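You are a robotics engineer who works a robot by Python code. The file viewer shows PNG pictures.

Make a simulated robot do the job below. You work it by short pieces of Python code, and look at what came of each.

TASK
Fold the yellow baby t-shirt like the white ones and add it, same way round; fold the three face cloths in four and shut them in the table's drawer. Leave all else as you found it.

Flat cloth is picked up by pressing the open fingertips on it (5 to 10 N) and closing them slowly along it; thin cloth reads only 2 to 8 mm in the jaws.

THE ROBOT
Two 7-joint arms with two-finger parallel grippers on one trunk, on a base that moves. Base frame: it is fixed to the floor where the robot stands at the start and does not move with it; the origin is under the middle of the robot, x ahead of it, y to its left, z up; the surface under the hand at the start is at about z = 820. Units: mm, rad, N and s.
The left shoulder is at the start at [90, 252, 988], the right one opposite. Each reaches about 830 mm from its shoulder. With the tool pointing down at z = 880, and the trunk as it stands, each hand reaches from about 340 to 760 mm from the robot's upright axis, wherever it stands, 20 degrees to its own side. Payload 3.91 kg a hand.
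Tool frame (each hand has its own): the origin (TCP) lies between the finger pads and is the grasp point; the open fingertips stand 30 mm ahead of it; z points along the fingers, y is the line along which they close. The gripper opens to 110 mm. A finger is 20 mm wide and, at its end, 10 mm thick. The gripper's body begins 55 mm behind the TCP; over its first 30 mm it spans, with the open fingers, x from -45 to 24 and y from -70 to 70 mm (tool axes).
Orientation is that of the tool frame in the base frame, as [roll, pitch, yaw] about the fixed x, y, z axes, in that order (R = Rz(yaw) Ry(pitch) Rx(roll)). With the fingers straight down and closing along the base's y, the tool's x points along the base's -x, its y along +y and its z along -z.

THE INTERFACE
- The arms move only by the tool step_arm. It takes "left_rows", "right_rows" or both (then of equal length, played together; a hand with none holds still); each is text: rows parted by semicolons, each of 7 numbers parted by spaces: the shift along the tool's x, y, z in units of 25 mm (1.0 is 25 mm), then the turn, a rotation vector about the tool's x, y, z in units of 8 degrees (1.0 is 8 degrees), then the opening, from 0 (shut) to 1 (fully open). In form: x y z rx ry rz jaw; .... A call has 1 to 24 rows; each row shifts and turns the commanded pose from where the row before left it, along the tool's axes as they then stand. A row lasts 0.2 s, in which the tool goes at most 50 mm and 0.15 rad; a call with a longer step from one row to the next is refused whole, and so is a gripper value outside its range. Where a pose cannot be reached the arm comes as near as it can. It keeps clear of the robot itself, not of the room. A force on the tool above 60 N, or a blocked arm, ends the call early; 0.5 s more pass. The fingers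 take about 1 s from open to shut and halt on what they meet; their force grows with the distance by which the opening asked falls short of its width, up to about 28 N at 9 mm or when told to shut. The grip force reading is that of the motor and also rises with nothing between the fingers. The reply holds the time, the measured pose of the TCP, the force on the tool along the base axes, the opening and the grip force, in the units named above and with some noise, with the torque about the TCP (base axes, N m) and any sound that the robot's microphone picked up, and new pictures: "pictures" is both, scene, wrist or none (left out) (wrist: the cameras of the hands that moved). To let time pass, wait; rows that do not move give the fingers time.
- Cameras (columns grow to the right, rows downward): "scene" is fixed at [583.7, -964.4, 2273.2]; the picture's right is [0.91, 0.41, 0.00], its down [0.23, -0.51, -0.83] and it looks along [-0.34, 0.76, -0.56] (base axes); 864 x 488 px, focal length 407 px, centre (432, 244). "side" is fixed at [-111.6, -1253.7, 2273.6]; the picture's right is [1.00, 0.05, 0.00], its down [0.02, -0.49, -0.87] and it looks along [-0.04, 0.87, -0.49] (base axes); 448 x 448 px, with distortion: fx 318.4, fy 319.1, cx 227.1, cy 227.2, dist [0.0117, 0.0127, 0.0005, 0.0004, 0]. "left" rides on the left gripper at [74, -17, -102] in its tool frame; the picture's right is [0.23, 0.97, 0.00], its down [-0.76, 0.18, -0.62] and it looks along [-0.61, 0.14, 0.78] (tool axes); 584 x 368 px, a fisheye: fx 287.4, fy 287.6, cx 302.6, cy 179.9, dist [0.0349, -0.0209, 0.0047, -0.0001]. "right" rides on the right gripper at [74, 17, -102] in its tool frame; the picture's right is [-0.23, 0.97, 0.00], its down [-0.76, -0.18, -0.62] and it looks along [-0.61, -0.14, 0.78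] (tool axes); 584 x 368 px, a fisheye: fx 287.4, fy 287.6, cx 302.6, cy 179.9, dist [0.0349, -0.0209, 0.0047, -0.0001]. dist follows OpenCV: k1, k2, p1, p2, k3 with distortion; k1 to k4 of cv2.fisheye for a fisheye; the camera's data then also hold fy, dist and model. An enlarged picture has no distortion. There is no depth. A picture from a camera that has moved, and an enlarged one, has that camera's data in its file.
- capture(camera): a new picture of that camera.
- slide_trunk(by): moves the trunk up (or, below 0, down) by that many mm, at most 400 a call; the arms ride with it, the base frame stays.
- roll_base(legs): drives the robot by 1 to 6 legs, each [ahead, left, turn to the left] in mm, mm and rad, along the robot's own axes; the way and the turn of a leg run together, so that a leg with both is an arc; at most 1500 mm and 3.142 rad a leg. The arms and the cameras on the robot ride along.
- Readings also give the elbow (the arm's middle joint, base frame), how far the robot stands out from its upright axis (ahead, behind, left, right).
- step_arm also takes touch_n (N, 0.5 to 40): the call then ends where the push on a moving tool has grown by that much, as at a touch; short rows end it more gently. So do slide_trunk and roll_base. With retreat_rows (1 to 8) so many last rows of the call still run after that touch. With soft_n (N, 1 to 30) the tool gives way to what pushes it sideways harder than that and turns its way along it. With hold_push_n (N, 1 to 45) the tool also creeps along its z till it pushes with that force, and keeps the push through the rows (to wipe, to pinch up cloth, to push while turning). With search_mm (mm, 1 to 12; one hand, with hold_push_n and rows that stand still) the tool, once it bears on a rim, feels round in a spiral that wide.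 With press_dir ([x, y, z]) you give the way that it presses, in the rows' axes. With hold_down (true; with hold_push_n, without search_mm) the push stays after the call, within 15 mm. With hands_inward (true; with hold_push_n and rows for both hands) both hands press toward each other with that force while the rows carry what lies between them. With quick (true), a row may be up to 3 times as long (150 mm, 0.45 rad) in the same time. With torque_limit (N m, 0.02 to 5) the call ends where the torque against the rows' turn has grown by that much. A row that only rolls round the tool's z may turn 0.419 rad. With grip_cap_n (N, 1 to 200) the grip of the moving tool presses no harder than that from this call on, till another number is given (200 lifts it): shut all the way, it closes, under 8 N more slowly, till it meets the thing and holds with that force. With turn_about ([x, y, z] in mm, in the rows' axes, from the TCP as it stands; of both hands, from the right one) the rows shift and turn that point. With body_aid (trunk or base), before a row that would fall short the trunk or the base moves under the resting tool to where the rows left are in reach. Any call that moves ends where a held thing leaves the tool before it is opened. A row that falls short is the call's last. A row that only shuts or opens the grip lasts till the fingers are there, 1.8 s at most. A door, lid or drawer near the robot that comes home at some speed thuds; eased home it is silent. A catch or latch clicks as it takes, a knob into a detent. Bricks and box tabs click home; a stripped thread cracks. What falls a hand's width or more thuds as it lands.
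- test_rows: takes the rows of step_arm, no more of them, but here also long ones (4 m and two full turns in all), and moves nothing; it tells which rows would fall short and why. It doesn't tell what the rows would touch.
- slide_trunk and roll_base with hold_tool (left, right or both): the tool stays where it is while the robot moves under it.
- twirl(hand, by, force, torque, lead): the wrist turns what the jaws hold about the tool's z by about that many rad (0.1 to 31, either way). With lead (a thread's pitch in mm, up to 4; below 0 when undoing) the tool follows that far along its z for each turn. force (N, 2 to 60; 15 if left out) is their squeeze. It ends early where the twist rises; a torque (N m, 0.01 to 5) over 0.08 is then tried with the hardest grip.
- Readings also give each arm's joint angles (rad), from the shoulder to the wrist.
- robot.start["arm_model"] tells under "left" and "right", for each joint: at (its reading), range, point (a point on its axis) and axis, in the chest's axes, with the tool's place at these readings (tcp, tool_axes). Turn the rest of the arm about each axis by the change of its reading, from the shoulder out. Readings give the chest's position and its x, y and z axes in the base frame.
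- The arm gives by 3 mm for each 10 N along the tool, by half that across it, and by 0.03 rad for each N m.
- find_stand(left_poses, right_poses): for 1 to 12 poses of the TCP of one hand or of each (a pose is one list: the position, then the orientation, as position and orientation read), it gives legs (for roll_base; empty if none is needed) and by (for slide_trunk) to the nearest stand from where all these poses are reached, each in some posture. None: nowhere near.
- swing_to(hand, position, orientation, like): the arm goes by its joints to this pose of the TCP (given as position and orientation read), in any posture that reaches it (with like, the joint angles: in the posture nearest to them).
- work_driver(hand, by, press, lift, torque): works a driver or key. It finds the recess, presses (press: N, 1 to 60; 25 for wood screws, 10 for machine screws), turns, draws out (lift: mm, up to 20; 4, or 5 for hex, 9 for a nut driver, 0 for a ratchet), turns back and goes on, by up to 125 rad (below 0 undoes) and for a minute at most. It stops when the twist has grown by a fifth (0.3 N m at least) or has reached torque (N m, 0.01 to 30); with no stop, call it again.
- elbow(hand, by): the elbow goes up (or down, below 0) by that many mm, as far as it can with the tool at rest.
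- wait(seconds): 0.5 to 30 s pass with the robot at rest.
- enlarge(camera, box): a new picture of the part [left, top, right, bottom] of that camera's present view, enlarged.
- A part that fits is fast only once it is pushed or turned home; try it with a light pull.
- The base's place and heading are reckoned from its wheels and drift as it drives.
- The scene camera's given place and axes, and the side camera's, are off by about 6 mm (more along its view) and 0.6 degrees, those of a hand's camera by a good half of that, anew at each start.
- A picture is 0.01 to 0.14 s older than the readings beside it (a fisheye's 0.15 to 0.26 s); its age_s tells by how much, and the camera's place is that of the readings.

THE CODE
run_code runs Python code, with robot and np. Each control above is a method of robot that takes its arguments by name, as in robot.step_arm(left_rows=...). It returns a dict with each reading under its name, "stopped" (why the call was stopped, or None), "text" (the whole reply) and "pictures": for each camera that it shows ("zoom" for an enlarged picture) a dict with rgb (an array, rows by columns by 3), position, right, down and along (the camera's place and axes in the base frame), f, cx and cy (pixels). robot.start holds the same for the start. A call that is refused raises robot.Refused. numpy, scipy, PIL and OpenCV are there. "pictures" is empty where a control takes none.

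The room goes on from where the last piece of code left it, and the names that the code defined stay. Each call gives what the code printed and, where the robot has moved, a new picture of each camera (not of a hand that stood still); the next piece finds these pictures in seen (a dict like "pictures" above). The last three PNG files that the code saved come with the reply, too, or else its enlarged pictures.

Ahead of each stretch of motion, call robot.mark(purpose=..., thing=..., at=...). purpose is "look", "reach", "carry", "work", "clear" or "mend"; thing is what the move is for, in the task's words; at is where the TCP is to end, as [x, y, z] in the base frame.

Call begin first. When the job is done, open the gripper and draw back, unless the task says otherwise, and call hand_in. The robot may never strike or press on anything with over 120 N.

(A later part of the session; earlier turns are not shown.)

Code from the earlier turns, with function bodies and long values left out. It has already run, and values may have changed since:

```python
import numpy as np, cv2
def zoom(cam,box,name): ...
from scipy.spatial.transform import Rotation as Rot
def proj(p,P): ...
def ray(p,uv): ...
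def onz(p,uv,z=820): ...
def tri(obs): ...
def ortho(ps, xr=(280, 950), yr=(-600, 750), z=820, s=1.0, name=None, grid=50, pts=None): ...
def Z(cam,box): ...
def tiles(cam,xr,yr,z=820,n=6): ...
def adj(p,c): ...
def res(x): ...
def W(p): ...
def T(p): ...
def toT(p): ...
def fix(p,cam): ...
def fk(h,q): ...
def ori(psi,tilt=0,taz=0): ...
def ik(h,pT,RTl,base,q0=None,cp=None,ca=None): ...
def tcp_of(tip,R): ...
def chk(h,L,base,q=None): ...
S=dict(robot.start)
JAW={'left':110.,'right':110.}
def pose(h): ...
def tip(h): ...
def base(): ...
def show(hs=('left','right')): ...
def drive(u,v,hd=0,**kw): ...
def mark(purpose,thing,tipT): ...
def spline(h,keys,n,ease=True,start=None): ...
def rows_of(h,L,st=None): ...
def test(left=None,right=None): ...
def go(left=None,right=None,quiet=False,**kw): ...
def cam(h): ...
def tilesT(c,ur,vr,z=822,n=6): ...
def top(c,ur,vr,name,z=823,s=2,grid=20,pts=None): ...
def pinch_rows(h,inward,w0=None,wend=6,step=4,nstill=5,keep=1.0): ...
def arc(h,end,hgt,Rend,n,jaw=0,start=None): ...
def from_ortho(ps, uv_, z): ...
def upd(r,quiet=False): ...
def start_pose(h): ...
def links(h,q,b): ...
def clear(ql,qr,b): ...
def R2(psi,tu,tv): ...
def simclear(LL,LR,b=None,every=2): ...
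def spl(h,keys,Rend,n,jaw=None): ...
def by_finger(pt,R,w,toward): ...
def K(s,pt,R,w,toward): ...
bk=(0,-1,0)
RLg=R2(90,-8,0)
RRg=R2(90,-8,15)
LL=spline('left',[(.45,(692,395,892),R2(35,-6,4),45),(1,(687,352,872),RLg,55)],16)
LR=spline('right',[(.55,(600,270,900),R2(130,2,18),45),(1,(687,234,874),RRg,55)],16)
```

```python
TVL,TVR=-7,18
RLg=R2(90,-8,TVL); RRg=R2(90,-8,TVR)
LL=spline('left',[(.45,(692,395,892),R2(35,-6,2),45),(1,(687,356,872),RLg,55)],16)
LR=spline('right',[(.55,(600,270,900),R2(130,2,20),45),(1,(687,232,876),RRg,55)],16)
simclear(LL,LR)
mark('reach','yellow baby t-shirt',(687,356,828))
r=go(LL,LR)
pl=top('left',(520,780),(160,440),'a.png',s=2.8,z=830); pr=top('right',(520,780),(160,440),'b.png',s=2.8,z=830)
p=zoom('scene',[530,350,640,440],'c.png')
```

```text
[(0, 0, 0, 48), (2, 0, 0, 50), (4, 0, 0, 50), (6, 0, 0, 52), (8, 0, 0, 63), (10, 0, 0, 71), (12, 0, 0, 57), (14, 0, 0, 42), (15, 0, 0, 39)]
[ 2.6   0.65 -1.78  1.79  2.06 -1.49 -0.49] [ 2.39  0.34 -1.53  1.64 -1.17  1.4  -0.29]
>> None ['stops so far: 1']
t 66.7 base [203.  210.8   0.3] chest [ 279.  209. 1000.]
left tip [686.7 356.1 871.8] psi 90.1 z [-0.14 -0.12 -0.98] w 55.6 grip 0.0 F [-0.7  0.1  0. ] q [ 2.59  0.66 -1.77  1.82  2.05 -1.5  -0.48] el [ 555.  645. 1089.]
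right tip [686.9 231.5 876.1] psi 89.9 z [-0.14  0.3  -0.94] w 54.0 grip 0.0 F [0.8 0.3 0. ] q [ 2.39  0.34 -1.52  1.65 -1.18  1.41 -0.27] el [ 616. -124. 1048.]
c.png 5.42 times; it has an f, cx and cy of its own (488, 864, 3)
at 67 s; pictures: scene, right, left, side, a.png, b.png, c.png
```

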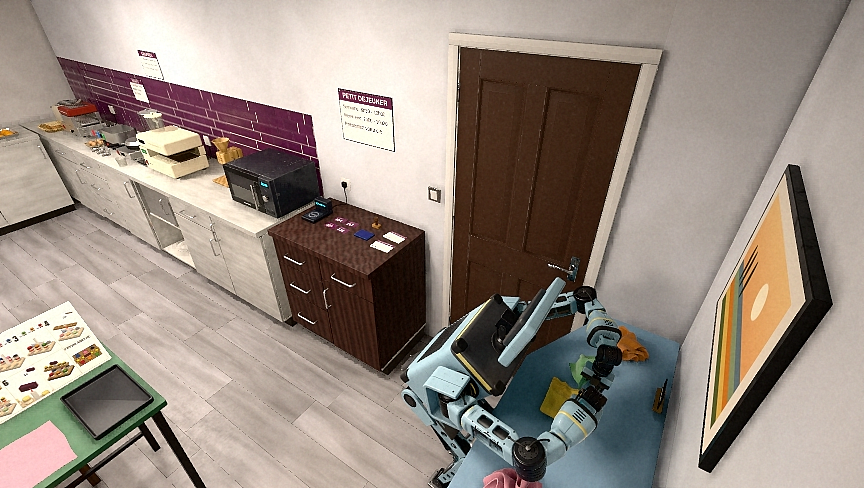

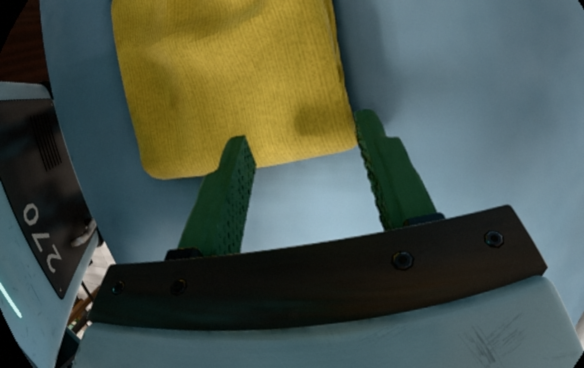

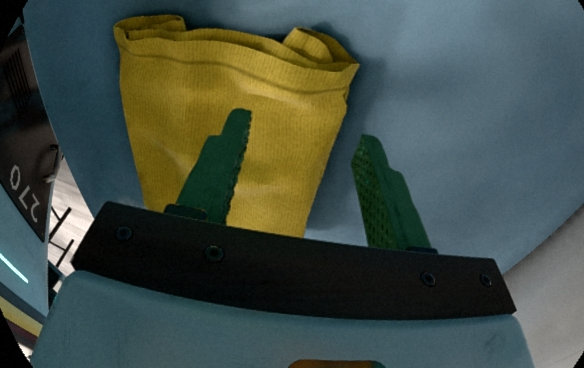

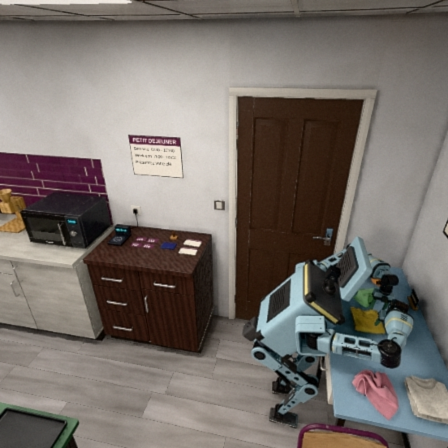

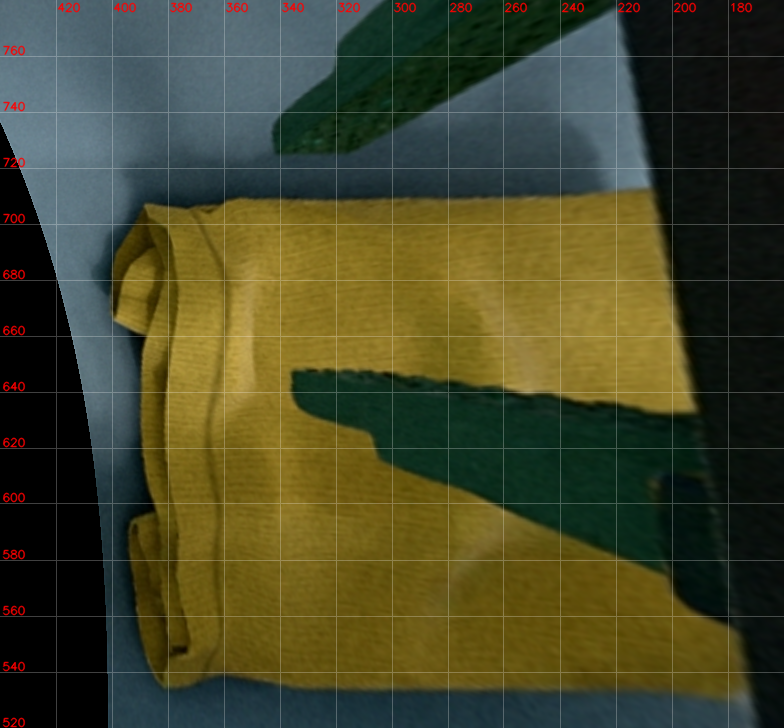

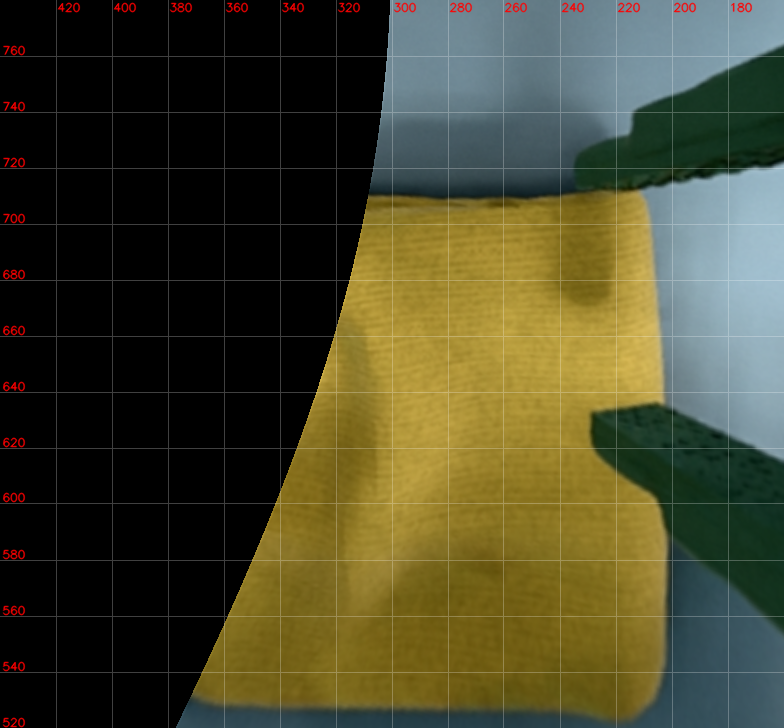

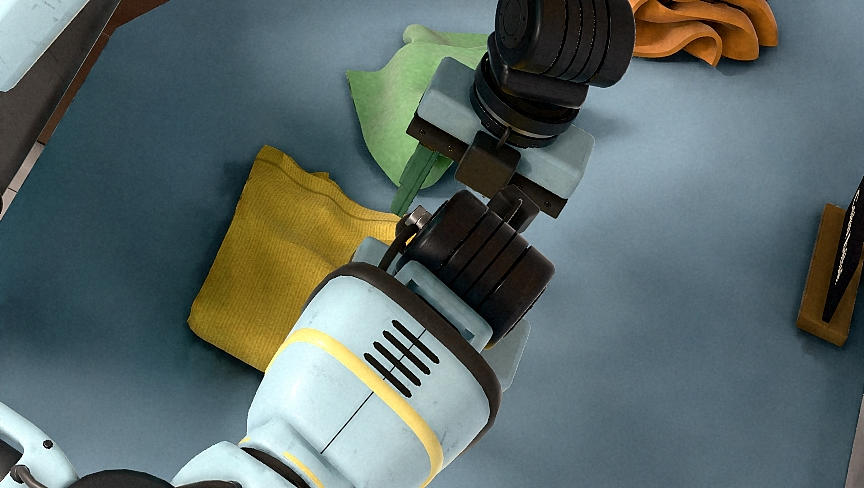

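```python
LL=spline('left',[(1,(689,354,832),RLg,55)],5)
LR=spline('right',[(1,(689,236,836),RRg,55)],5)
r=go(LL,LR,quiet=True)
def still(h,n,jaw=None):
    p,R=start_pose(h); return [(p+30*R[:,2],R,JAW[h] if jaw is None else jaw)]*n
r=go(still('left',3),still('right',3),hold_push_n=7)
print(S['left_wrist_torque'],S['right_wrist_torque'])
pl=zoom('left',[180,50,440,240],'a.png'); pr=zoom('right',[180,50,440,240],'b.png')
```

```text
>> None ['stops so far: 1']
>> None ['stops so far: 1']
t 69.3 base [203.  210.8   0.3] chest [ 279.  210. 1002.]
left tip [687.7 353.4 826.4] psi 90.2 z [-0.13 -0.12 -0.98] w 55.8 grip 0.4 F [0.7 1.4 5.2] q [ 2.51  0.66 -1.81  1.84  1.97 -1.42 -0.46] el [ 562.  645. 1069.]
right tip [687.8 237.8 830.5] psi 90.0 z [-0.14  0.3  -0.94] w 54.0 grip 0.1 F [ 1.2 -0.4  3.8] q [ 2.31  0.33 -1.56  1.67 -1.26  1.34 -0.27] el [ 619. -122. 1024.]
[0.03, -0.18, 0.04] [-0.03, 0.17, 0.04]
a.png 1.96 times; it has an f, cx and cy of its own (584, 584, 3)
b.png 1.96 times; it has an f, cx and cy of its own (584, 584, 3)
at 69 s; pictures: scene, right, left, side, a.png, b.png
```

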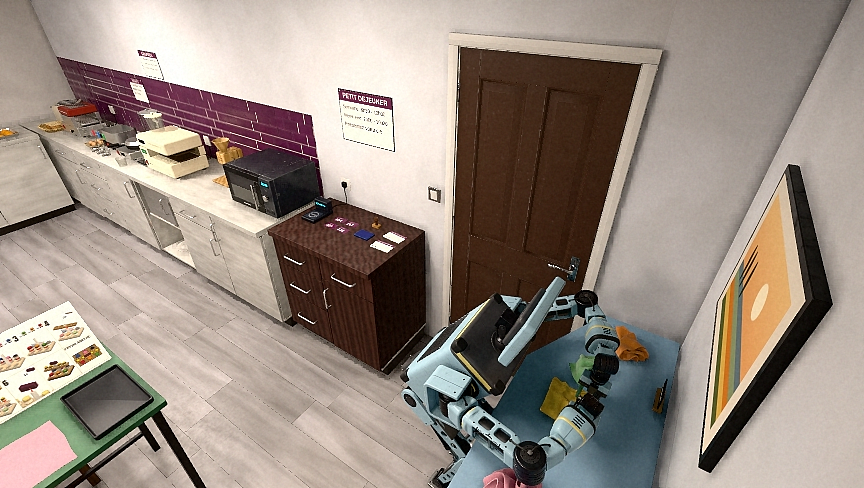

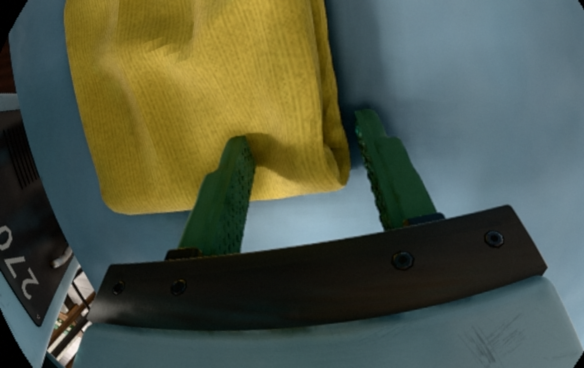

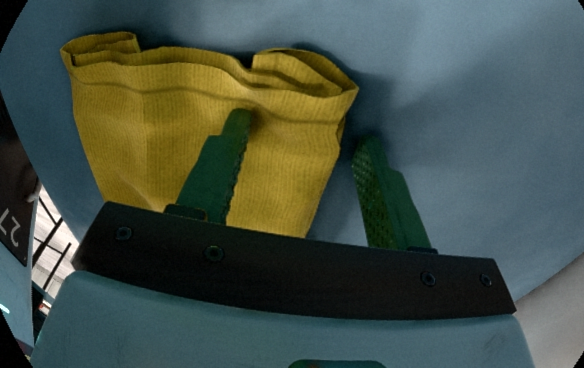

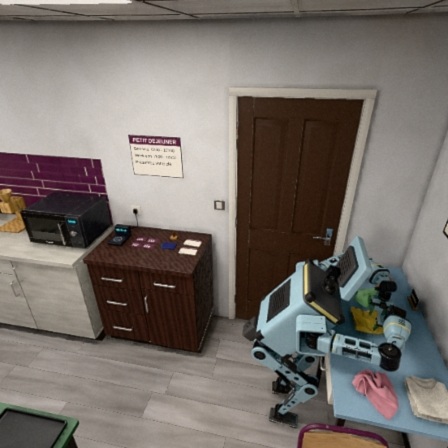

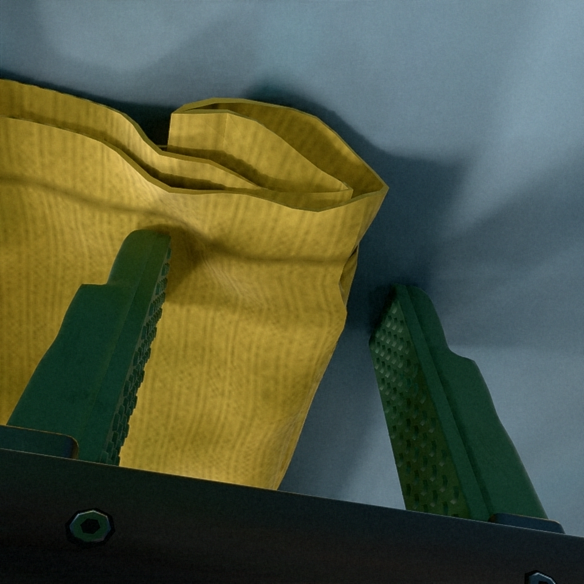

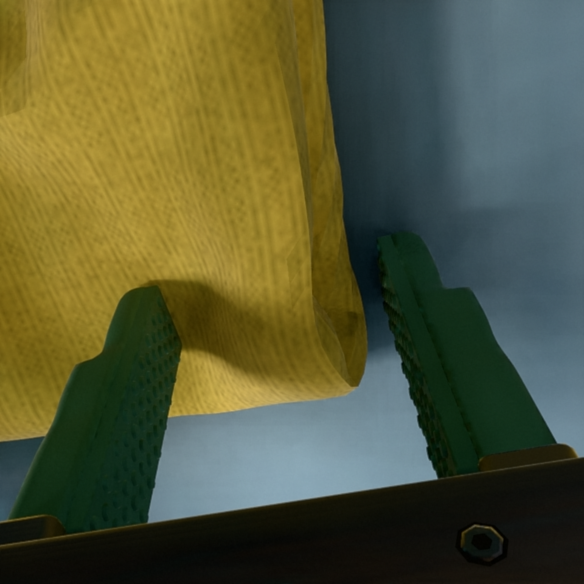

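```python
def plough(h,tv,ws):
    p,R=start_pose(h); c=p+30*R[:,2]; y=R[:,1]*np.sign(R[0,1]); w0=JAW[h]
    near=c-y*w0/2; zf=(c+y*(w0/2+3))[2]; L=[(c,R,w0)]*2
    for w in ws:
        a=np.degrees(np.arcsin(8.8/(w+8))); Rn=R2(90,-a,tv); y=Rn[:,1]*np.sign(Rn[0,1])
        cn=near+y*w/2; cn[2]=zf-(y*(w/2+3))[2]; L.append((cn,Rn,w))
    return L+[(L[-1][0],L[-1][1],8),(L[-1][0],L[-1][1],0),(L[-1][0],L[-1][1],0)]
ws=np.linspace(51,14,10)
LL=plough('left',TVL,ws); LR=plough('right',TVR,ws)
test(LL,LR)
r=go(LL,LR,hold_push_n=6)
pl=zoom('left',[180,50,440,240],'a.png'); pr=zoom('right',[180,50,440,240],'b.png')
p=zoom('scene',[530,370,620,440],'c.png')
```

```text
left 15 rows, max step [1.74  0.068]
right 15 rows, max step [1.739 0.068]
every row is in reach
>> None ['stops so far: 1']
t 73.1 base [203.  210.8   0.3] chest [ 278.  209. 1002.]
left tip [666.5 352.8 827.8] psi 89.9 z [-0.41 -0.12 -0.91] w 8.8 grip 22.6 F [-0.2 -0.1  7.1] q [ 2.43  0.61 -1.78  1.68  2.17 -1.59 -0.57] el [ 577.  628. 1050.]
right tip [666.6 238.3 831. ] psi 89.7 z [-0.4   0.29 -0.87] w 7.5 grip 20.4 F [1.9 0.5 5.7] q [ 2.23  0.28 -1.52  1.51 -1.05  1.49 -0.4 ] el [ 625. -104. 1001.]
a.png 1.96 times; it has an f, cx and cy of its own (584, 584, 3)
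b.png 1.96 times; it has an f, cx and cy of its own (584, 584, 3)
c.png 6.97 times; it has an f, cx and cy of its own (488, 864, 3)
at 73 s; pictures: scene, right, left, side, a.png, b.png, c.png
```

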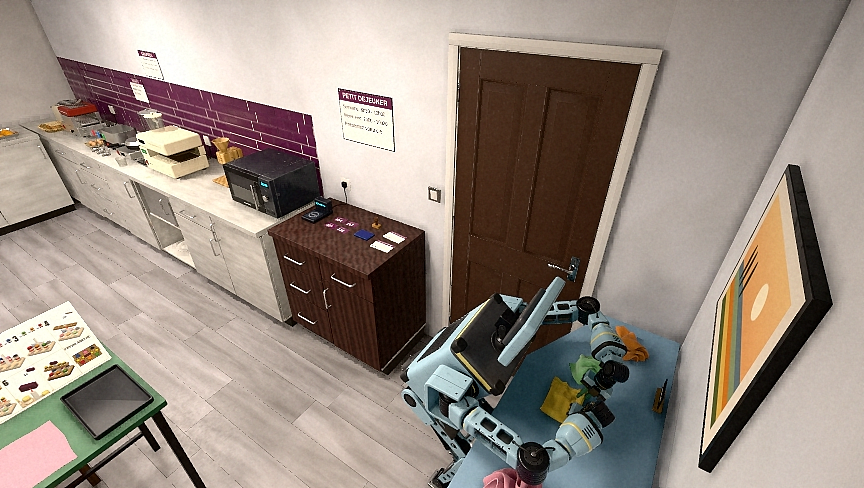

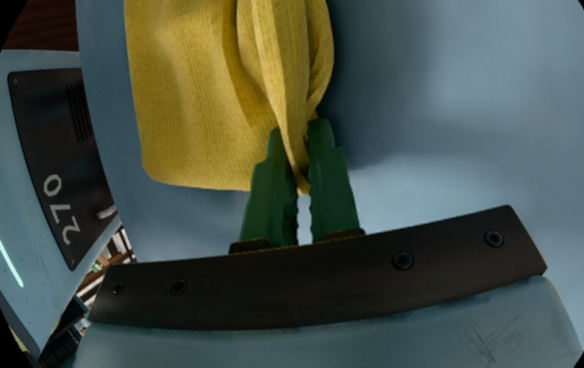

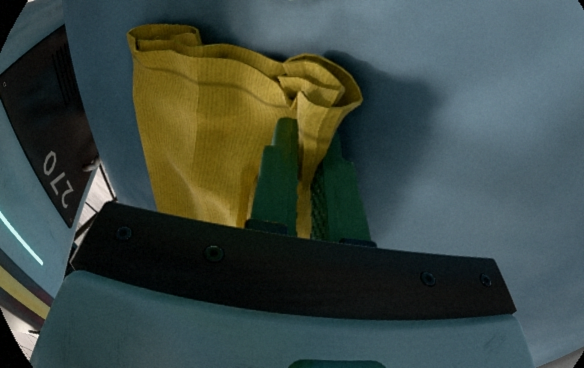

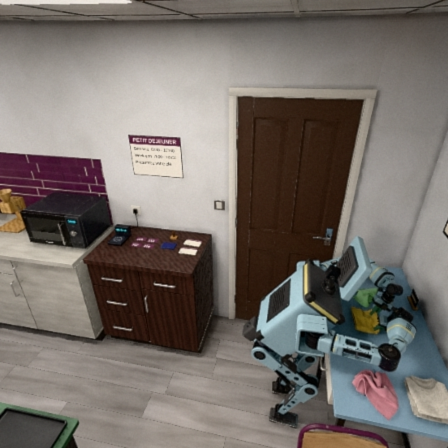

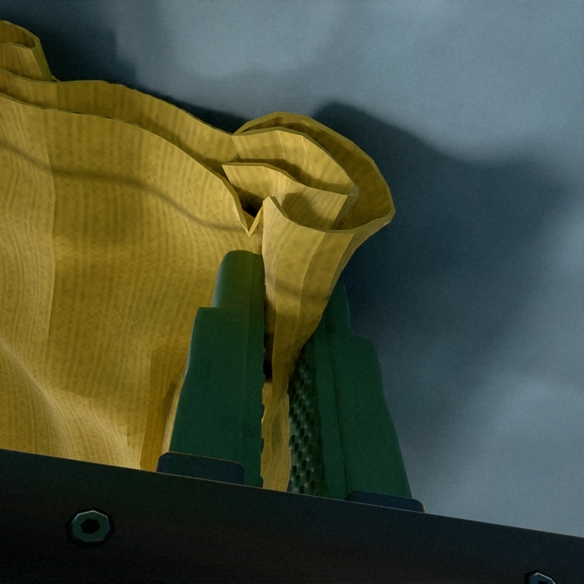

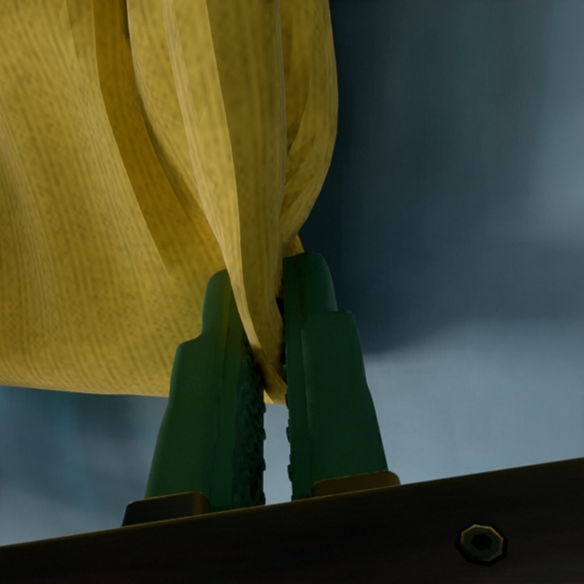

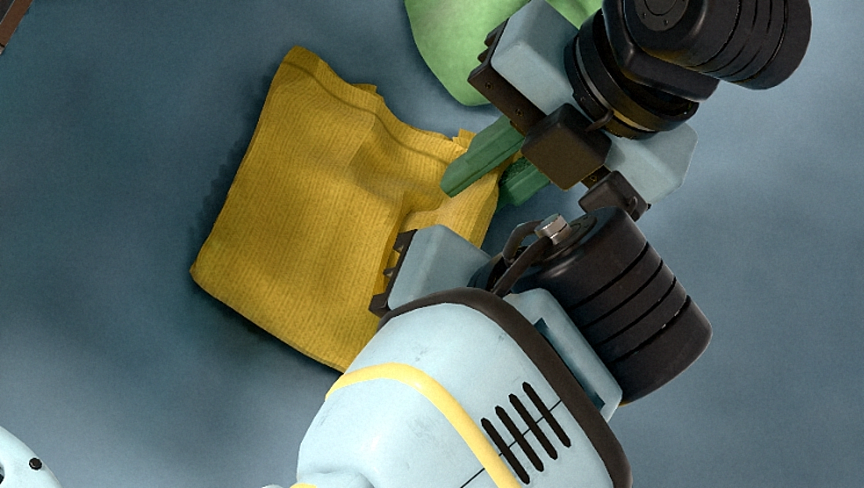

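```python
LL=spl('left',[(.35,(650,353,895),None,0),(.65,(660,353,965),None,0),(1,(720,353,1015),None,0)],R2(90,15,TVL),16)
LR=spl('right',[(.35,(650,238,898),None,0),(.65,(660,238,968),None,0),(1,(720,238,1018),None,0)],R2(90,15,TVR),16)
test(LL,LR)
mark('carry','yellow baby t-shirt',(785,-90,880))
r=go(LL,LR)
p=zoom('scene',[520,340,640,440],'a.png')
p=zoom('side',[340,280,420,360],'b.png')
pl=zoom('left',[150,0,450,240],'c.png')
```

```text
left 16 rows, max step [19.761  0.053]
right 16 rows, max step [19.753  0.052]
every row is in reach
>> None ['stops so far: 1']
t 76.8 base [203.  210.8   0.3] chest [ 280.  209. 1000.]
left tip [ 721.4  353.8 1015.5] psi 90.0 z [ 0.26 -0.12 -0.96] w 8.1 grip 20.2 F [-0.2 -0.6 -1. ] q [ 2.71  0.66 -1.48  1.79  1.86 -1.65 -0.38] el [ 538.  644. 1126.]
right tip [ 721.3  238.  1016.8] psi 90.4 z [ 0.26  0.3  -0.92] w 7.2 grip 18.8 F [-0.6  0.4 -0.1] q [ 2.65  0.31 -1.42  1.62 -1.32  1.46 -0.14] el [ 589. -114. 1132.]
a.png 4.88 times; it has an f, cx and cy of its own (488, 864, 3)
b.png 5.64 times; it has an f, cx and cy of its own (448, 448, 3)
c.png 1.53 times; it has an f, cx and cy of its own (584, 584, 3)
at 79 s; pictures: scene, right, left, side, a.png, b.png, c.png
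```

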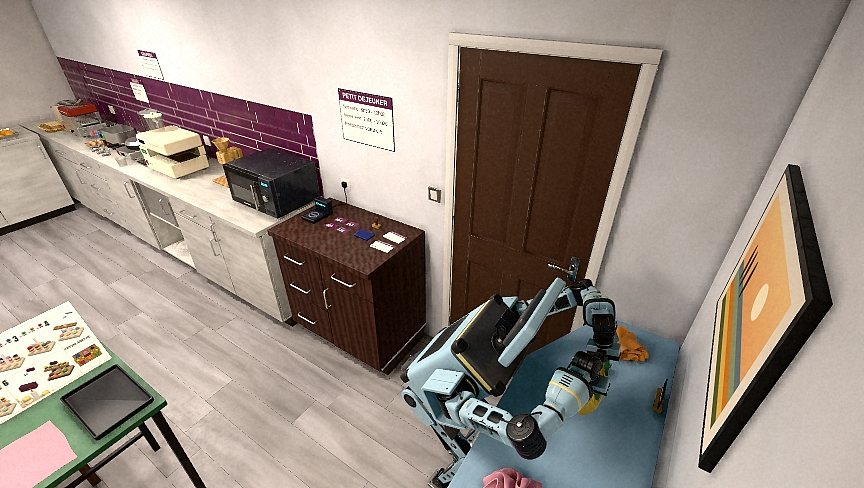

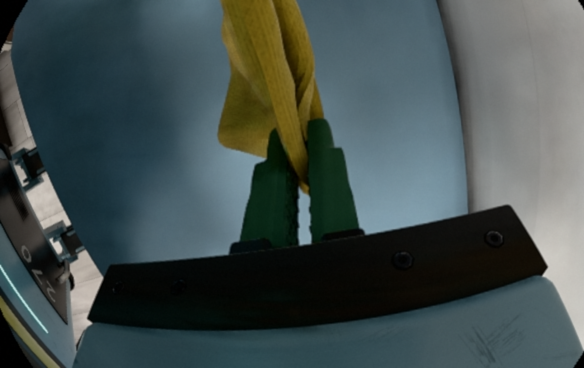

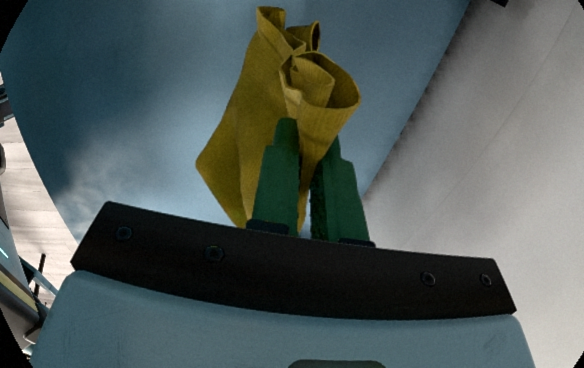

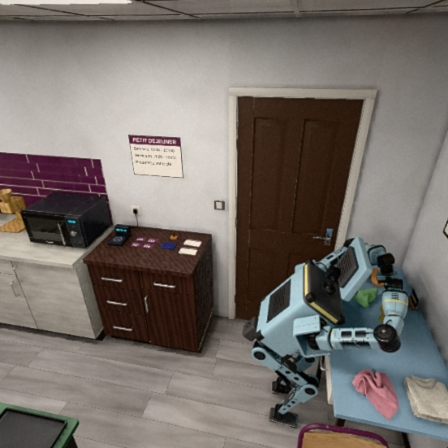

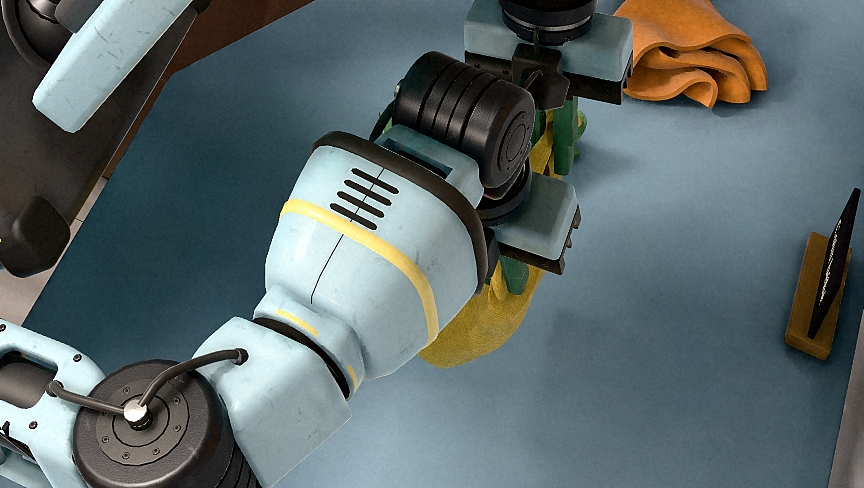

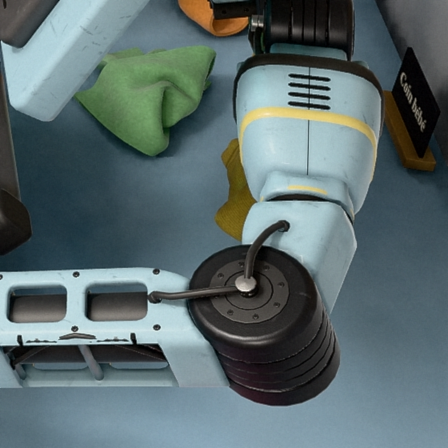

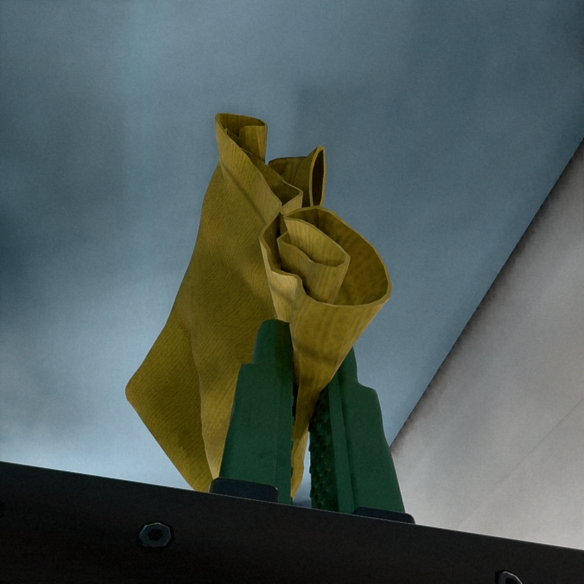

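```python
r=drive(205,-30,-10)
pl=top('left',(600,1000),(-330,120),'a.png',s=2,z=850)
p=zoom('side',[368,310,448,430],'b.png')
pl=zoom('left',[150,0,450,240],'c.png')
```

```text
>> None ['stops so far: 1']
t 81.8 base [201.3 -30.1  -9.9] chest [279. -41. 999.]
left tip [ 739.    22.7 1015.7] psi 79.9 z [ 0.24 -0.16 -0.96] w 8.1 grip 20.4 F [-0.2 -0.7 -0.7] q [ 2.71  0.66 -1.48  1.79  1.86 -1.65 -0.37] el [ 610.  340. 1126.]
right tip [ 718.3  -90.6 1016.7] psi 80.3 z [ 0.31  0.25 -0.92] w 7.2 grip 18.5 F [-0.4  0.4 -0.1] q [ 2.65  0.31 -1.42  1.62 -1.32  1.46 -0.14] el [ 527. -414. 1132.]
b.png 3.79 times; it has an f, cx and cy of its own (448, 448, 3)
c.png 1.53 times; it has an f, cx and cy of its own (584, 584, 3)
at 82 s; pictures: scene, right, left, side, a.png, b.png, c.png
```

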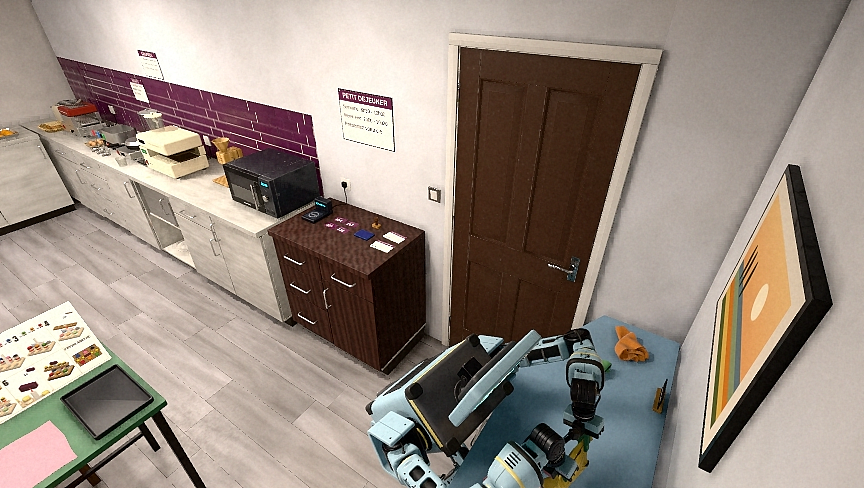

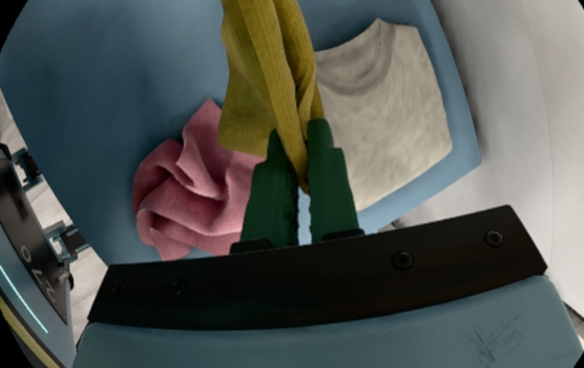

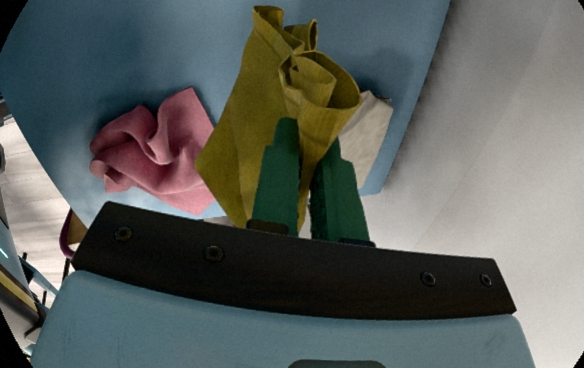

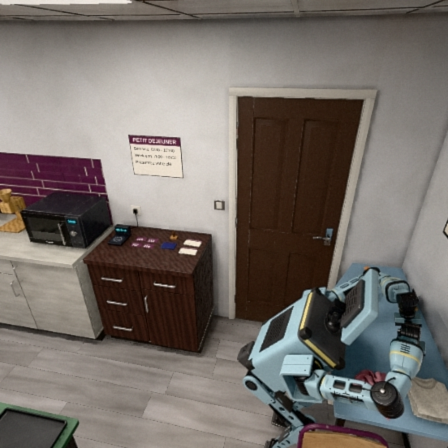

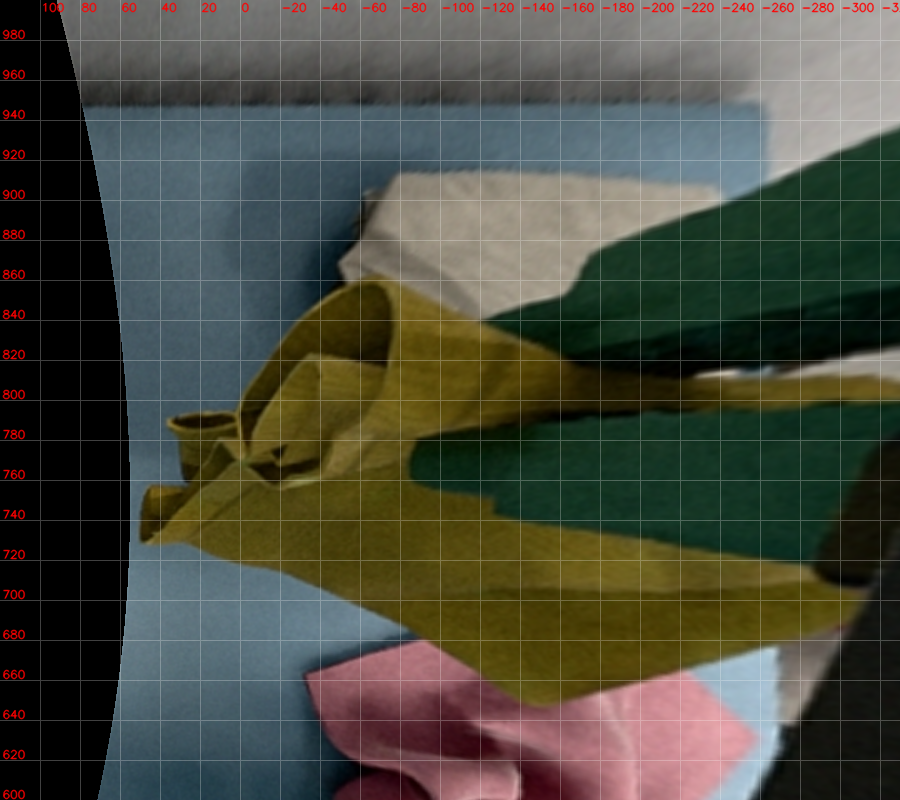

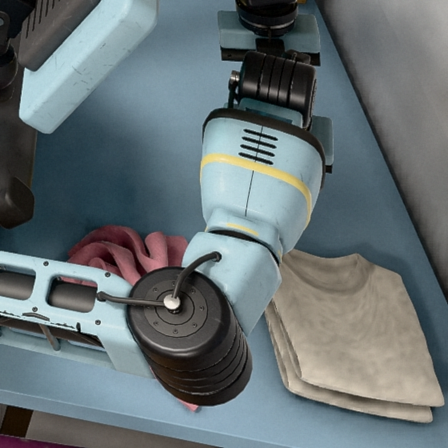

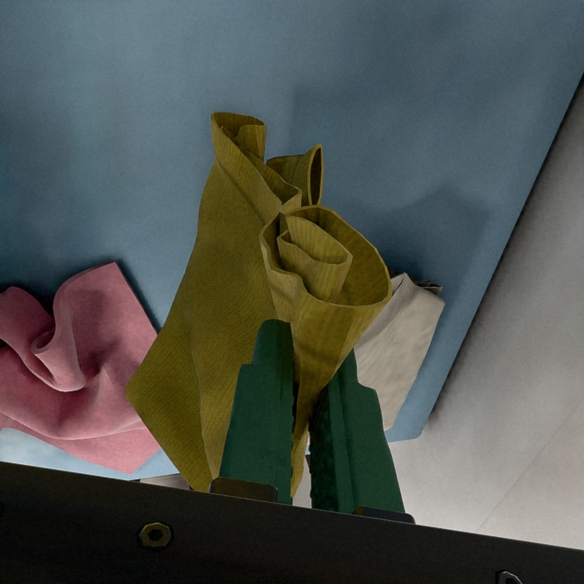

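```python
cl,cr=cam('left'),cam('right')
print(tri([(cl,(196,163)),(cr,(219,146))]))
LL=spl('left',[(1,(893,-90,995),None,0)],R2(90,42,TVL),14)
LR=spl('right',[(1,(893,-205,997),None,0)],R2(90,42,TVR),14)
simclear(LL,LR); test(LL,LR)
```

```text
(array([660.50351141, -83.70939451, 915.08344862]), [2.1998276975784163, 2.199827697578604])
[(0, 0, 0, 28), (2, 0, 0, 27), (4, 0, 0, 25), (6, 0, 0, 23), (8, 0, 0, 21), (10, 0, 0, 18), (12, 0, 0, 16), (13, 0, 0, 16)]
[ 2.63  0.29 -1.68  1.42  1.29 -1.36 -0.18] [ 2.5   0.43 -1.53  1.4  -1.72  1.09 -0.57]
left 14 rows, max step [16.369  0.046]
right 14 rows, max step [17.892  0.04 ]
every row is in reach
at 82 s; pictures: scene, side
```

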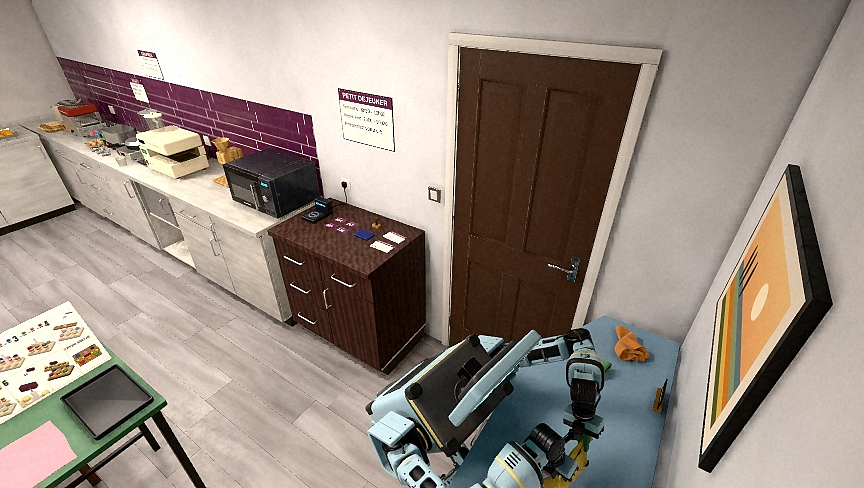

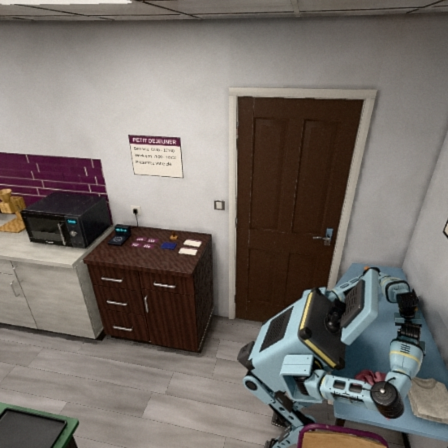

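```python
r=go(LL,LR)
p=zoom('side',[378,320,448,420],'a.png')
pr=zoom('right',[150,0,450,240],'b.png')
pl=zoom('left',[150,0,450,240],'c.png')
```

```text
>> None ['stops so far: 1']
t 85.1 base [201.4 -30.3  -9.9] chest [279. -41. 999.]
left tip [893.1 -90.2 994.7] psi 89.6 z [ 0.67 -0.1  -0.74] w 7.8 grip 19.8 F [-0.3 -0.9 -0.1] q [ 2.59  0.3  -1.61  1.45  1.24 -1.41 -0.18] el [ 649.  220. 1110.]
right tip [ 893.2 -204.9  996.2] psi 90.1 z [ 0.67  0.23 -0.71] w 7.0 grip 18.5 F [-1.3  0.5 -0.5] q [ 2.5   0.45 -1.52  1.44 -1.73  1.1  -0.55] el [ 526. -459. 1080.]
a.png 4.54 times; it has an f, cx and cy of its own (448, 448, 3)
b.png 1.53 times; it has an f, cx and cy of its own (584, 584, 3)
c.png 1.53 times; it has an f, cx and cy of its own (584, 584, 3)
at 86 s; pictures: scene, right, left, side, a.png, b.png, c.png
```

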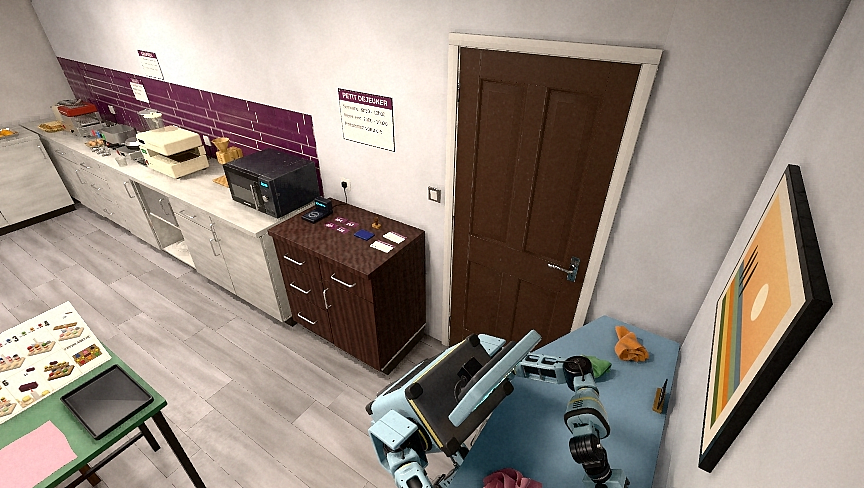

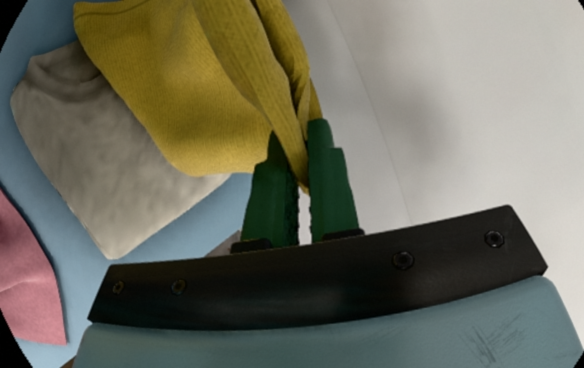

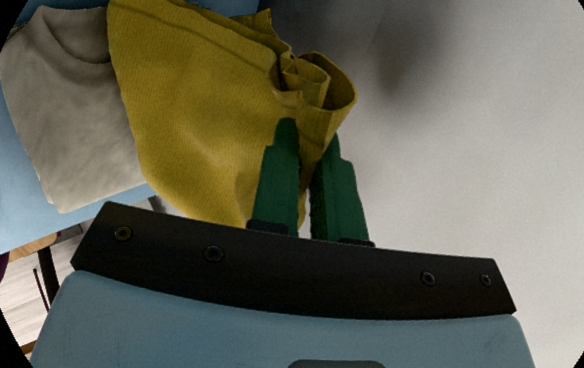

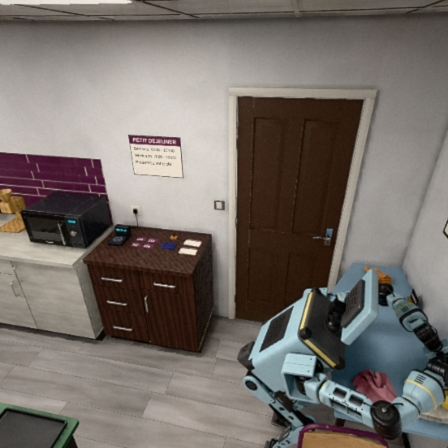

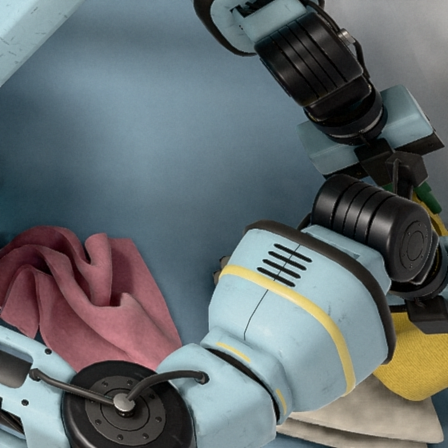

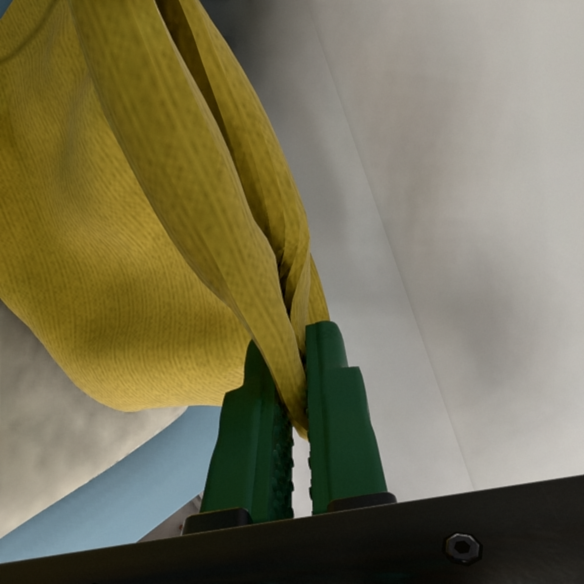

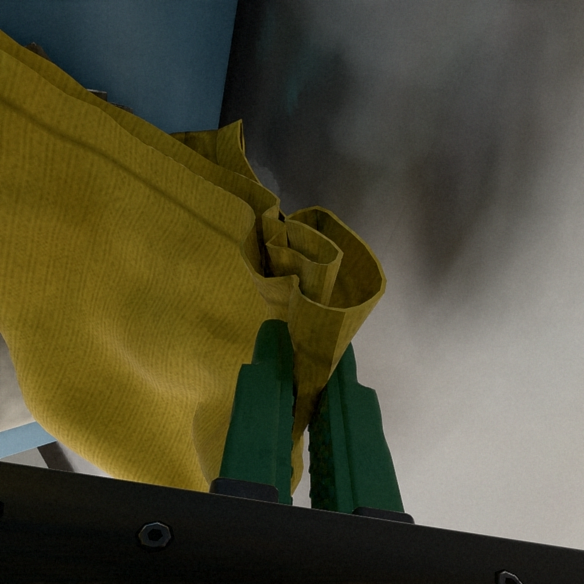

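```python
cl,cr=cam('left'),cam('right')
zl=toT(zoom('left',[40,0,300,120],'a.png')); zr=toT(zoom('right',[40,0,300,190],'b.png'))
print(tri([(cl,(108,0)),(cr,(75,5))]))
print(tri([(cl,(142,188)),(cr,(180,172))]))
print(cl['position'],cr['position'])
```

```text
a.png 1.31 times; it has an f, cx and cy of its own (584, 584, 3)
b.png 1.30 times; it has an f, cx and cy of its own (584, 584, 3)
(array([819.89038709, -44.89431101, 901.24825333]), [5.8068473490643155, 5.806847349064133])
(array([ 835.50962687, -201.49905936,  898.37773865]), [4.030535973433811, 4.0305359734337545])
[ 791.95160231   -7.45383135 1070.3       ] [ 817.20952736 -167.98413136 1123.2       ]
at 86 s; pictures: a.png, b.png
```

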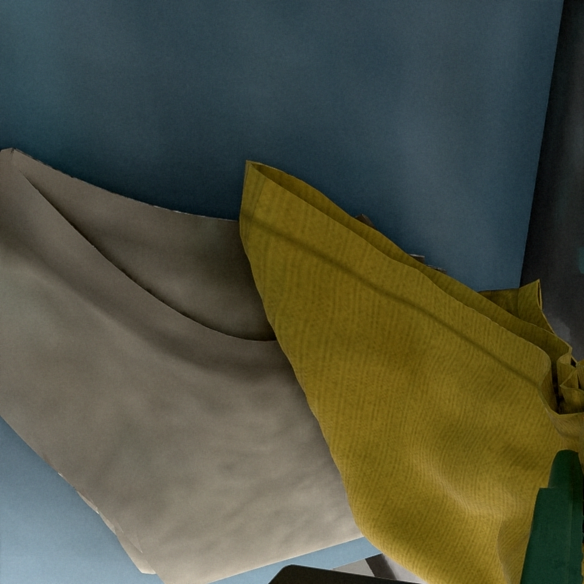

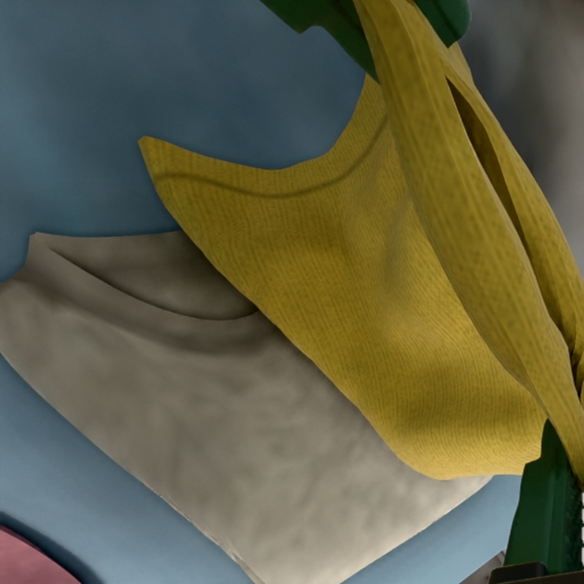

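```python
a=fix(zoom('scene',[640,250,780,370],'a.png'),'scene'); b=fix(zoom('side',[370,200,448,290],'b.png'),'side')
c=fix(zoom('side',[405,365,448,425],'c.png'),'side')
```

```text
a.png 4.07 times; it has an f, cx and cy of its own (488, 864, 3)
b.png 5.01 times; it has an f, cx and cy of its own (448, 448, 3)
c.png 7.60 times; it has an f, cx and cy of its own (448, 448, 3)
at 86 s; pictures: a.png, b.png, c.png
```

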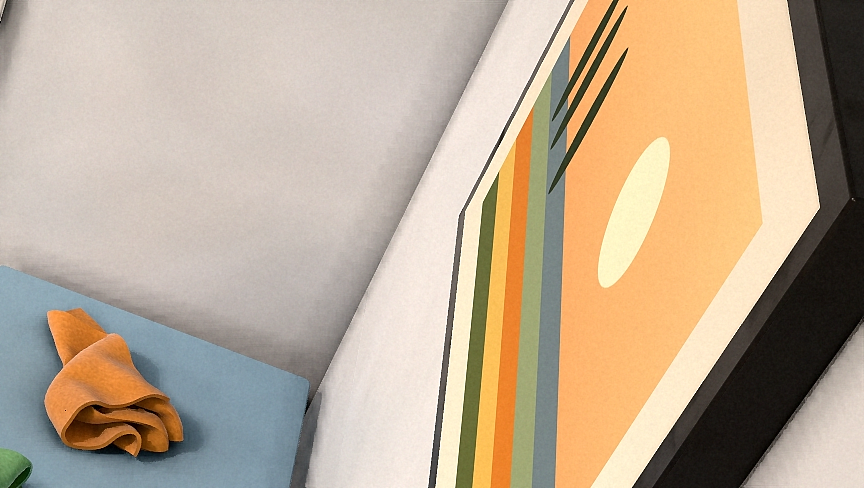

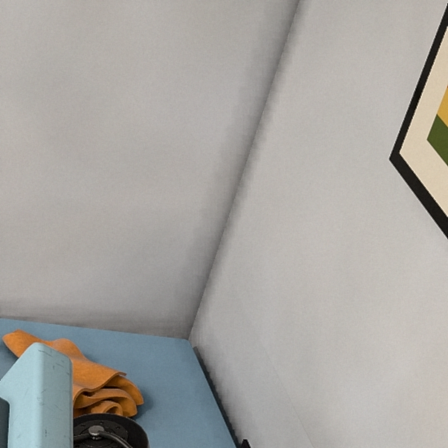

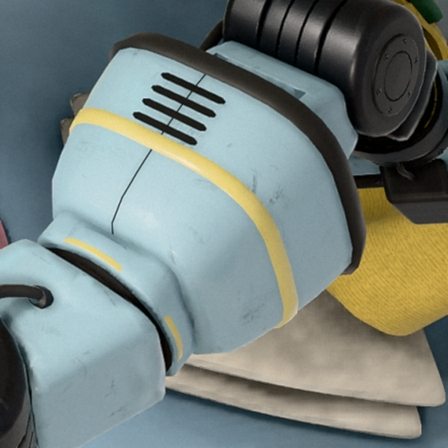

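```python
def az(p,uv):
    d=ray(p,uv); return p['position'][:2],d[:2]/np.linalg.norm(d[:2])
for ua,ub in[((508,2),(299,2)),((345,335),(200,305))]:
    (o1,d1),(o2,d2)=az(a,ua),az(b,ub); t=np.linalg.solve(np.c_[d1,-d2],o2-o1); print(o1+t[0]*d1)
print('picture corner',tri([(a,(460,215)),(b,(390,160))]))
print('crease low corner',tri([(c,(405,336)),(cr,(190,176))]),tri([(c,(405,336)),(cl,(150,195))]))
for d in(110,125,140): 
    D=ray(cl,(270,9)); o=cl['position']; t0=tip('left'); bb=D@(o-t0); cc=(o-t0)@(o-t0)-d*d; print(d,o+D*(-bb+np.sqrt(bb*bb-cc)))
```

```text
[991.55244983 960.97558251]
[992.43111973 960.57062239]
picture corner (array([ 968.03660757,  541.47646795, 1354.67428331]), [1.3802782810293899, 1.3802782810292609])
crease low corner (array([ 864.21060911, -220.4299579 ,  876.88448621]), [18.750450187419354, 18.75045018741931]) (array([ 857.64609701, -236.85688875,  888.0643771 ]), [16.610064671658186, 16.61006467165819])
110 [927.42822406 -51.79660315 897.47703068]
125 [938.39526182 -55.3862177  883.48674951]
140 [948.85552116 -58.80995891 870.14294853]
at 86 s; pictures: none, as the robot has not moved
```

```python
def Rg(tv,tu): return Rot.from_rotvec([0,-np.radians(tu+23.6),0]).as_matrix()@R2(90,-23.6,tv)
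print(Rg(TVR,35)[:,2],Rg(TVR,35)[:,0])
LL=spl('left',[(1,(928,-90,990),None,0)],Rg(TVL,35),8)
LR=spl('right',[(1,(928,-206,992),None,0)],Rg(TVR,35),8)
simclear(LL,LR); test(LL,LR)
for h,L in(('left',LL),('right',LR)):
    p,R,_=L[-1]; print(h,max((p+R@[x,y,z])[0] for x in(-45,24) for y in(-70,70) for z in(-85,-115)),(p+R@[100,17,-132])[0])
```

```text
[ 0.5352947   0.28317166 -0.79578477] [-0.2637617   0.95105652  0.16100083]
[(0, 0, 0, 17), (2, 0, 0, 20), (4, 0, 0, 23), (6, 0, 0, 26), (7, 0, 0, 27)]
[ 2.55  0.22 -1.58  1.13  1.37 -1.39 -0.54] [ 2.47  0.26 -1.45  0.97 -1.52  1.21 -1.21]
left 8 rows, max step [5.889 0.027]
right 8 rows, max step [6.054 0.053]
every row is in reach
left 939.4004281295834 877.3419372790127
right 950.5391288224333 844.6061916506548
at 86 s; pictures: scene, side
```

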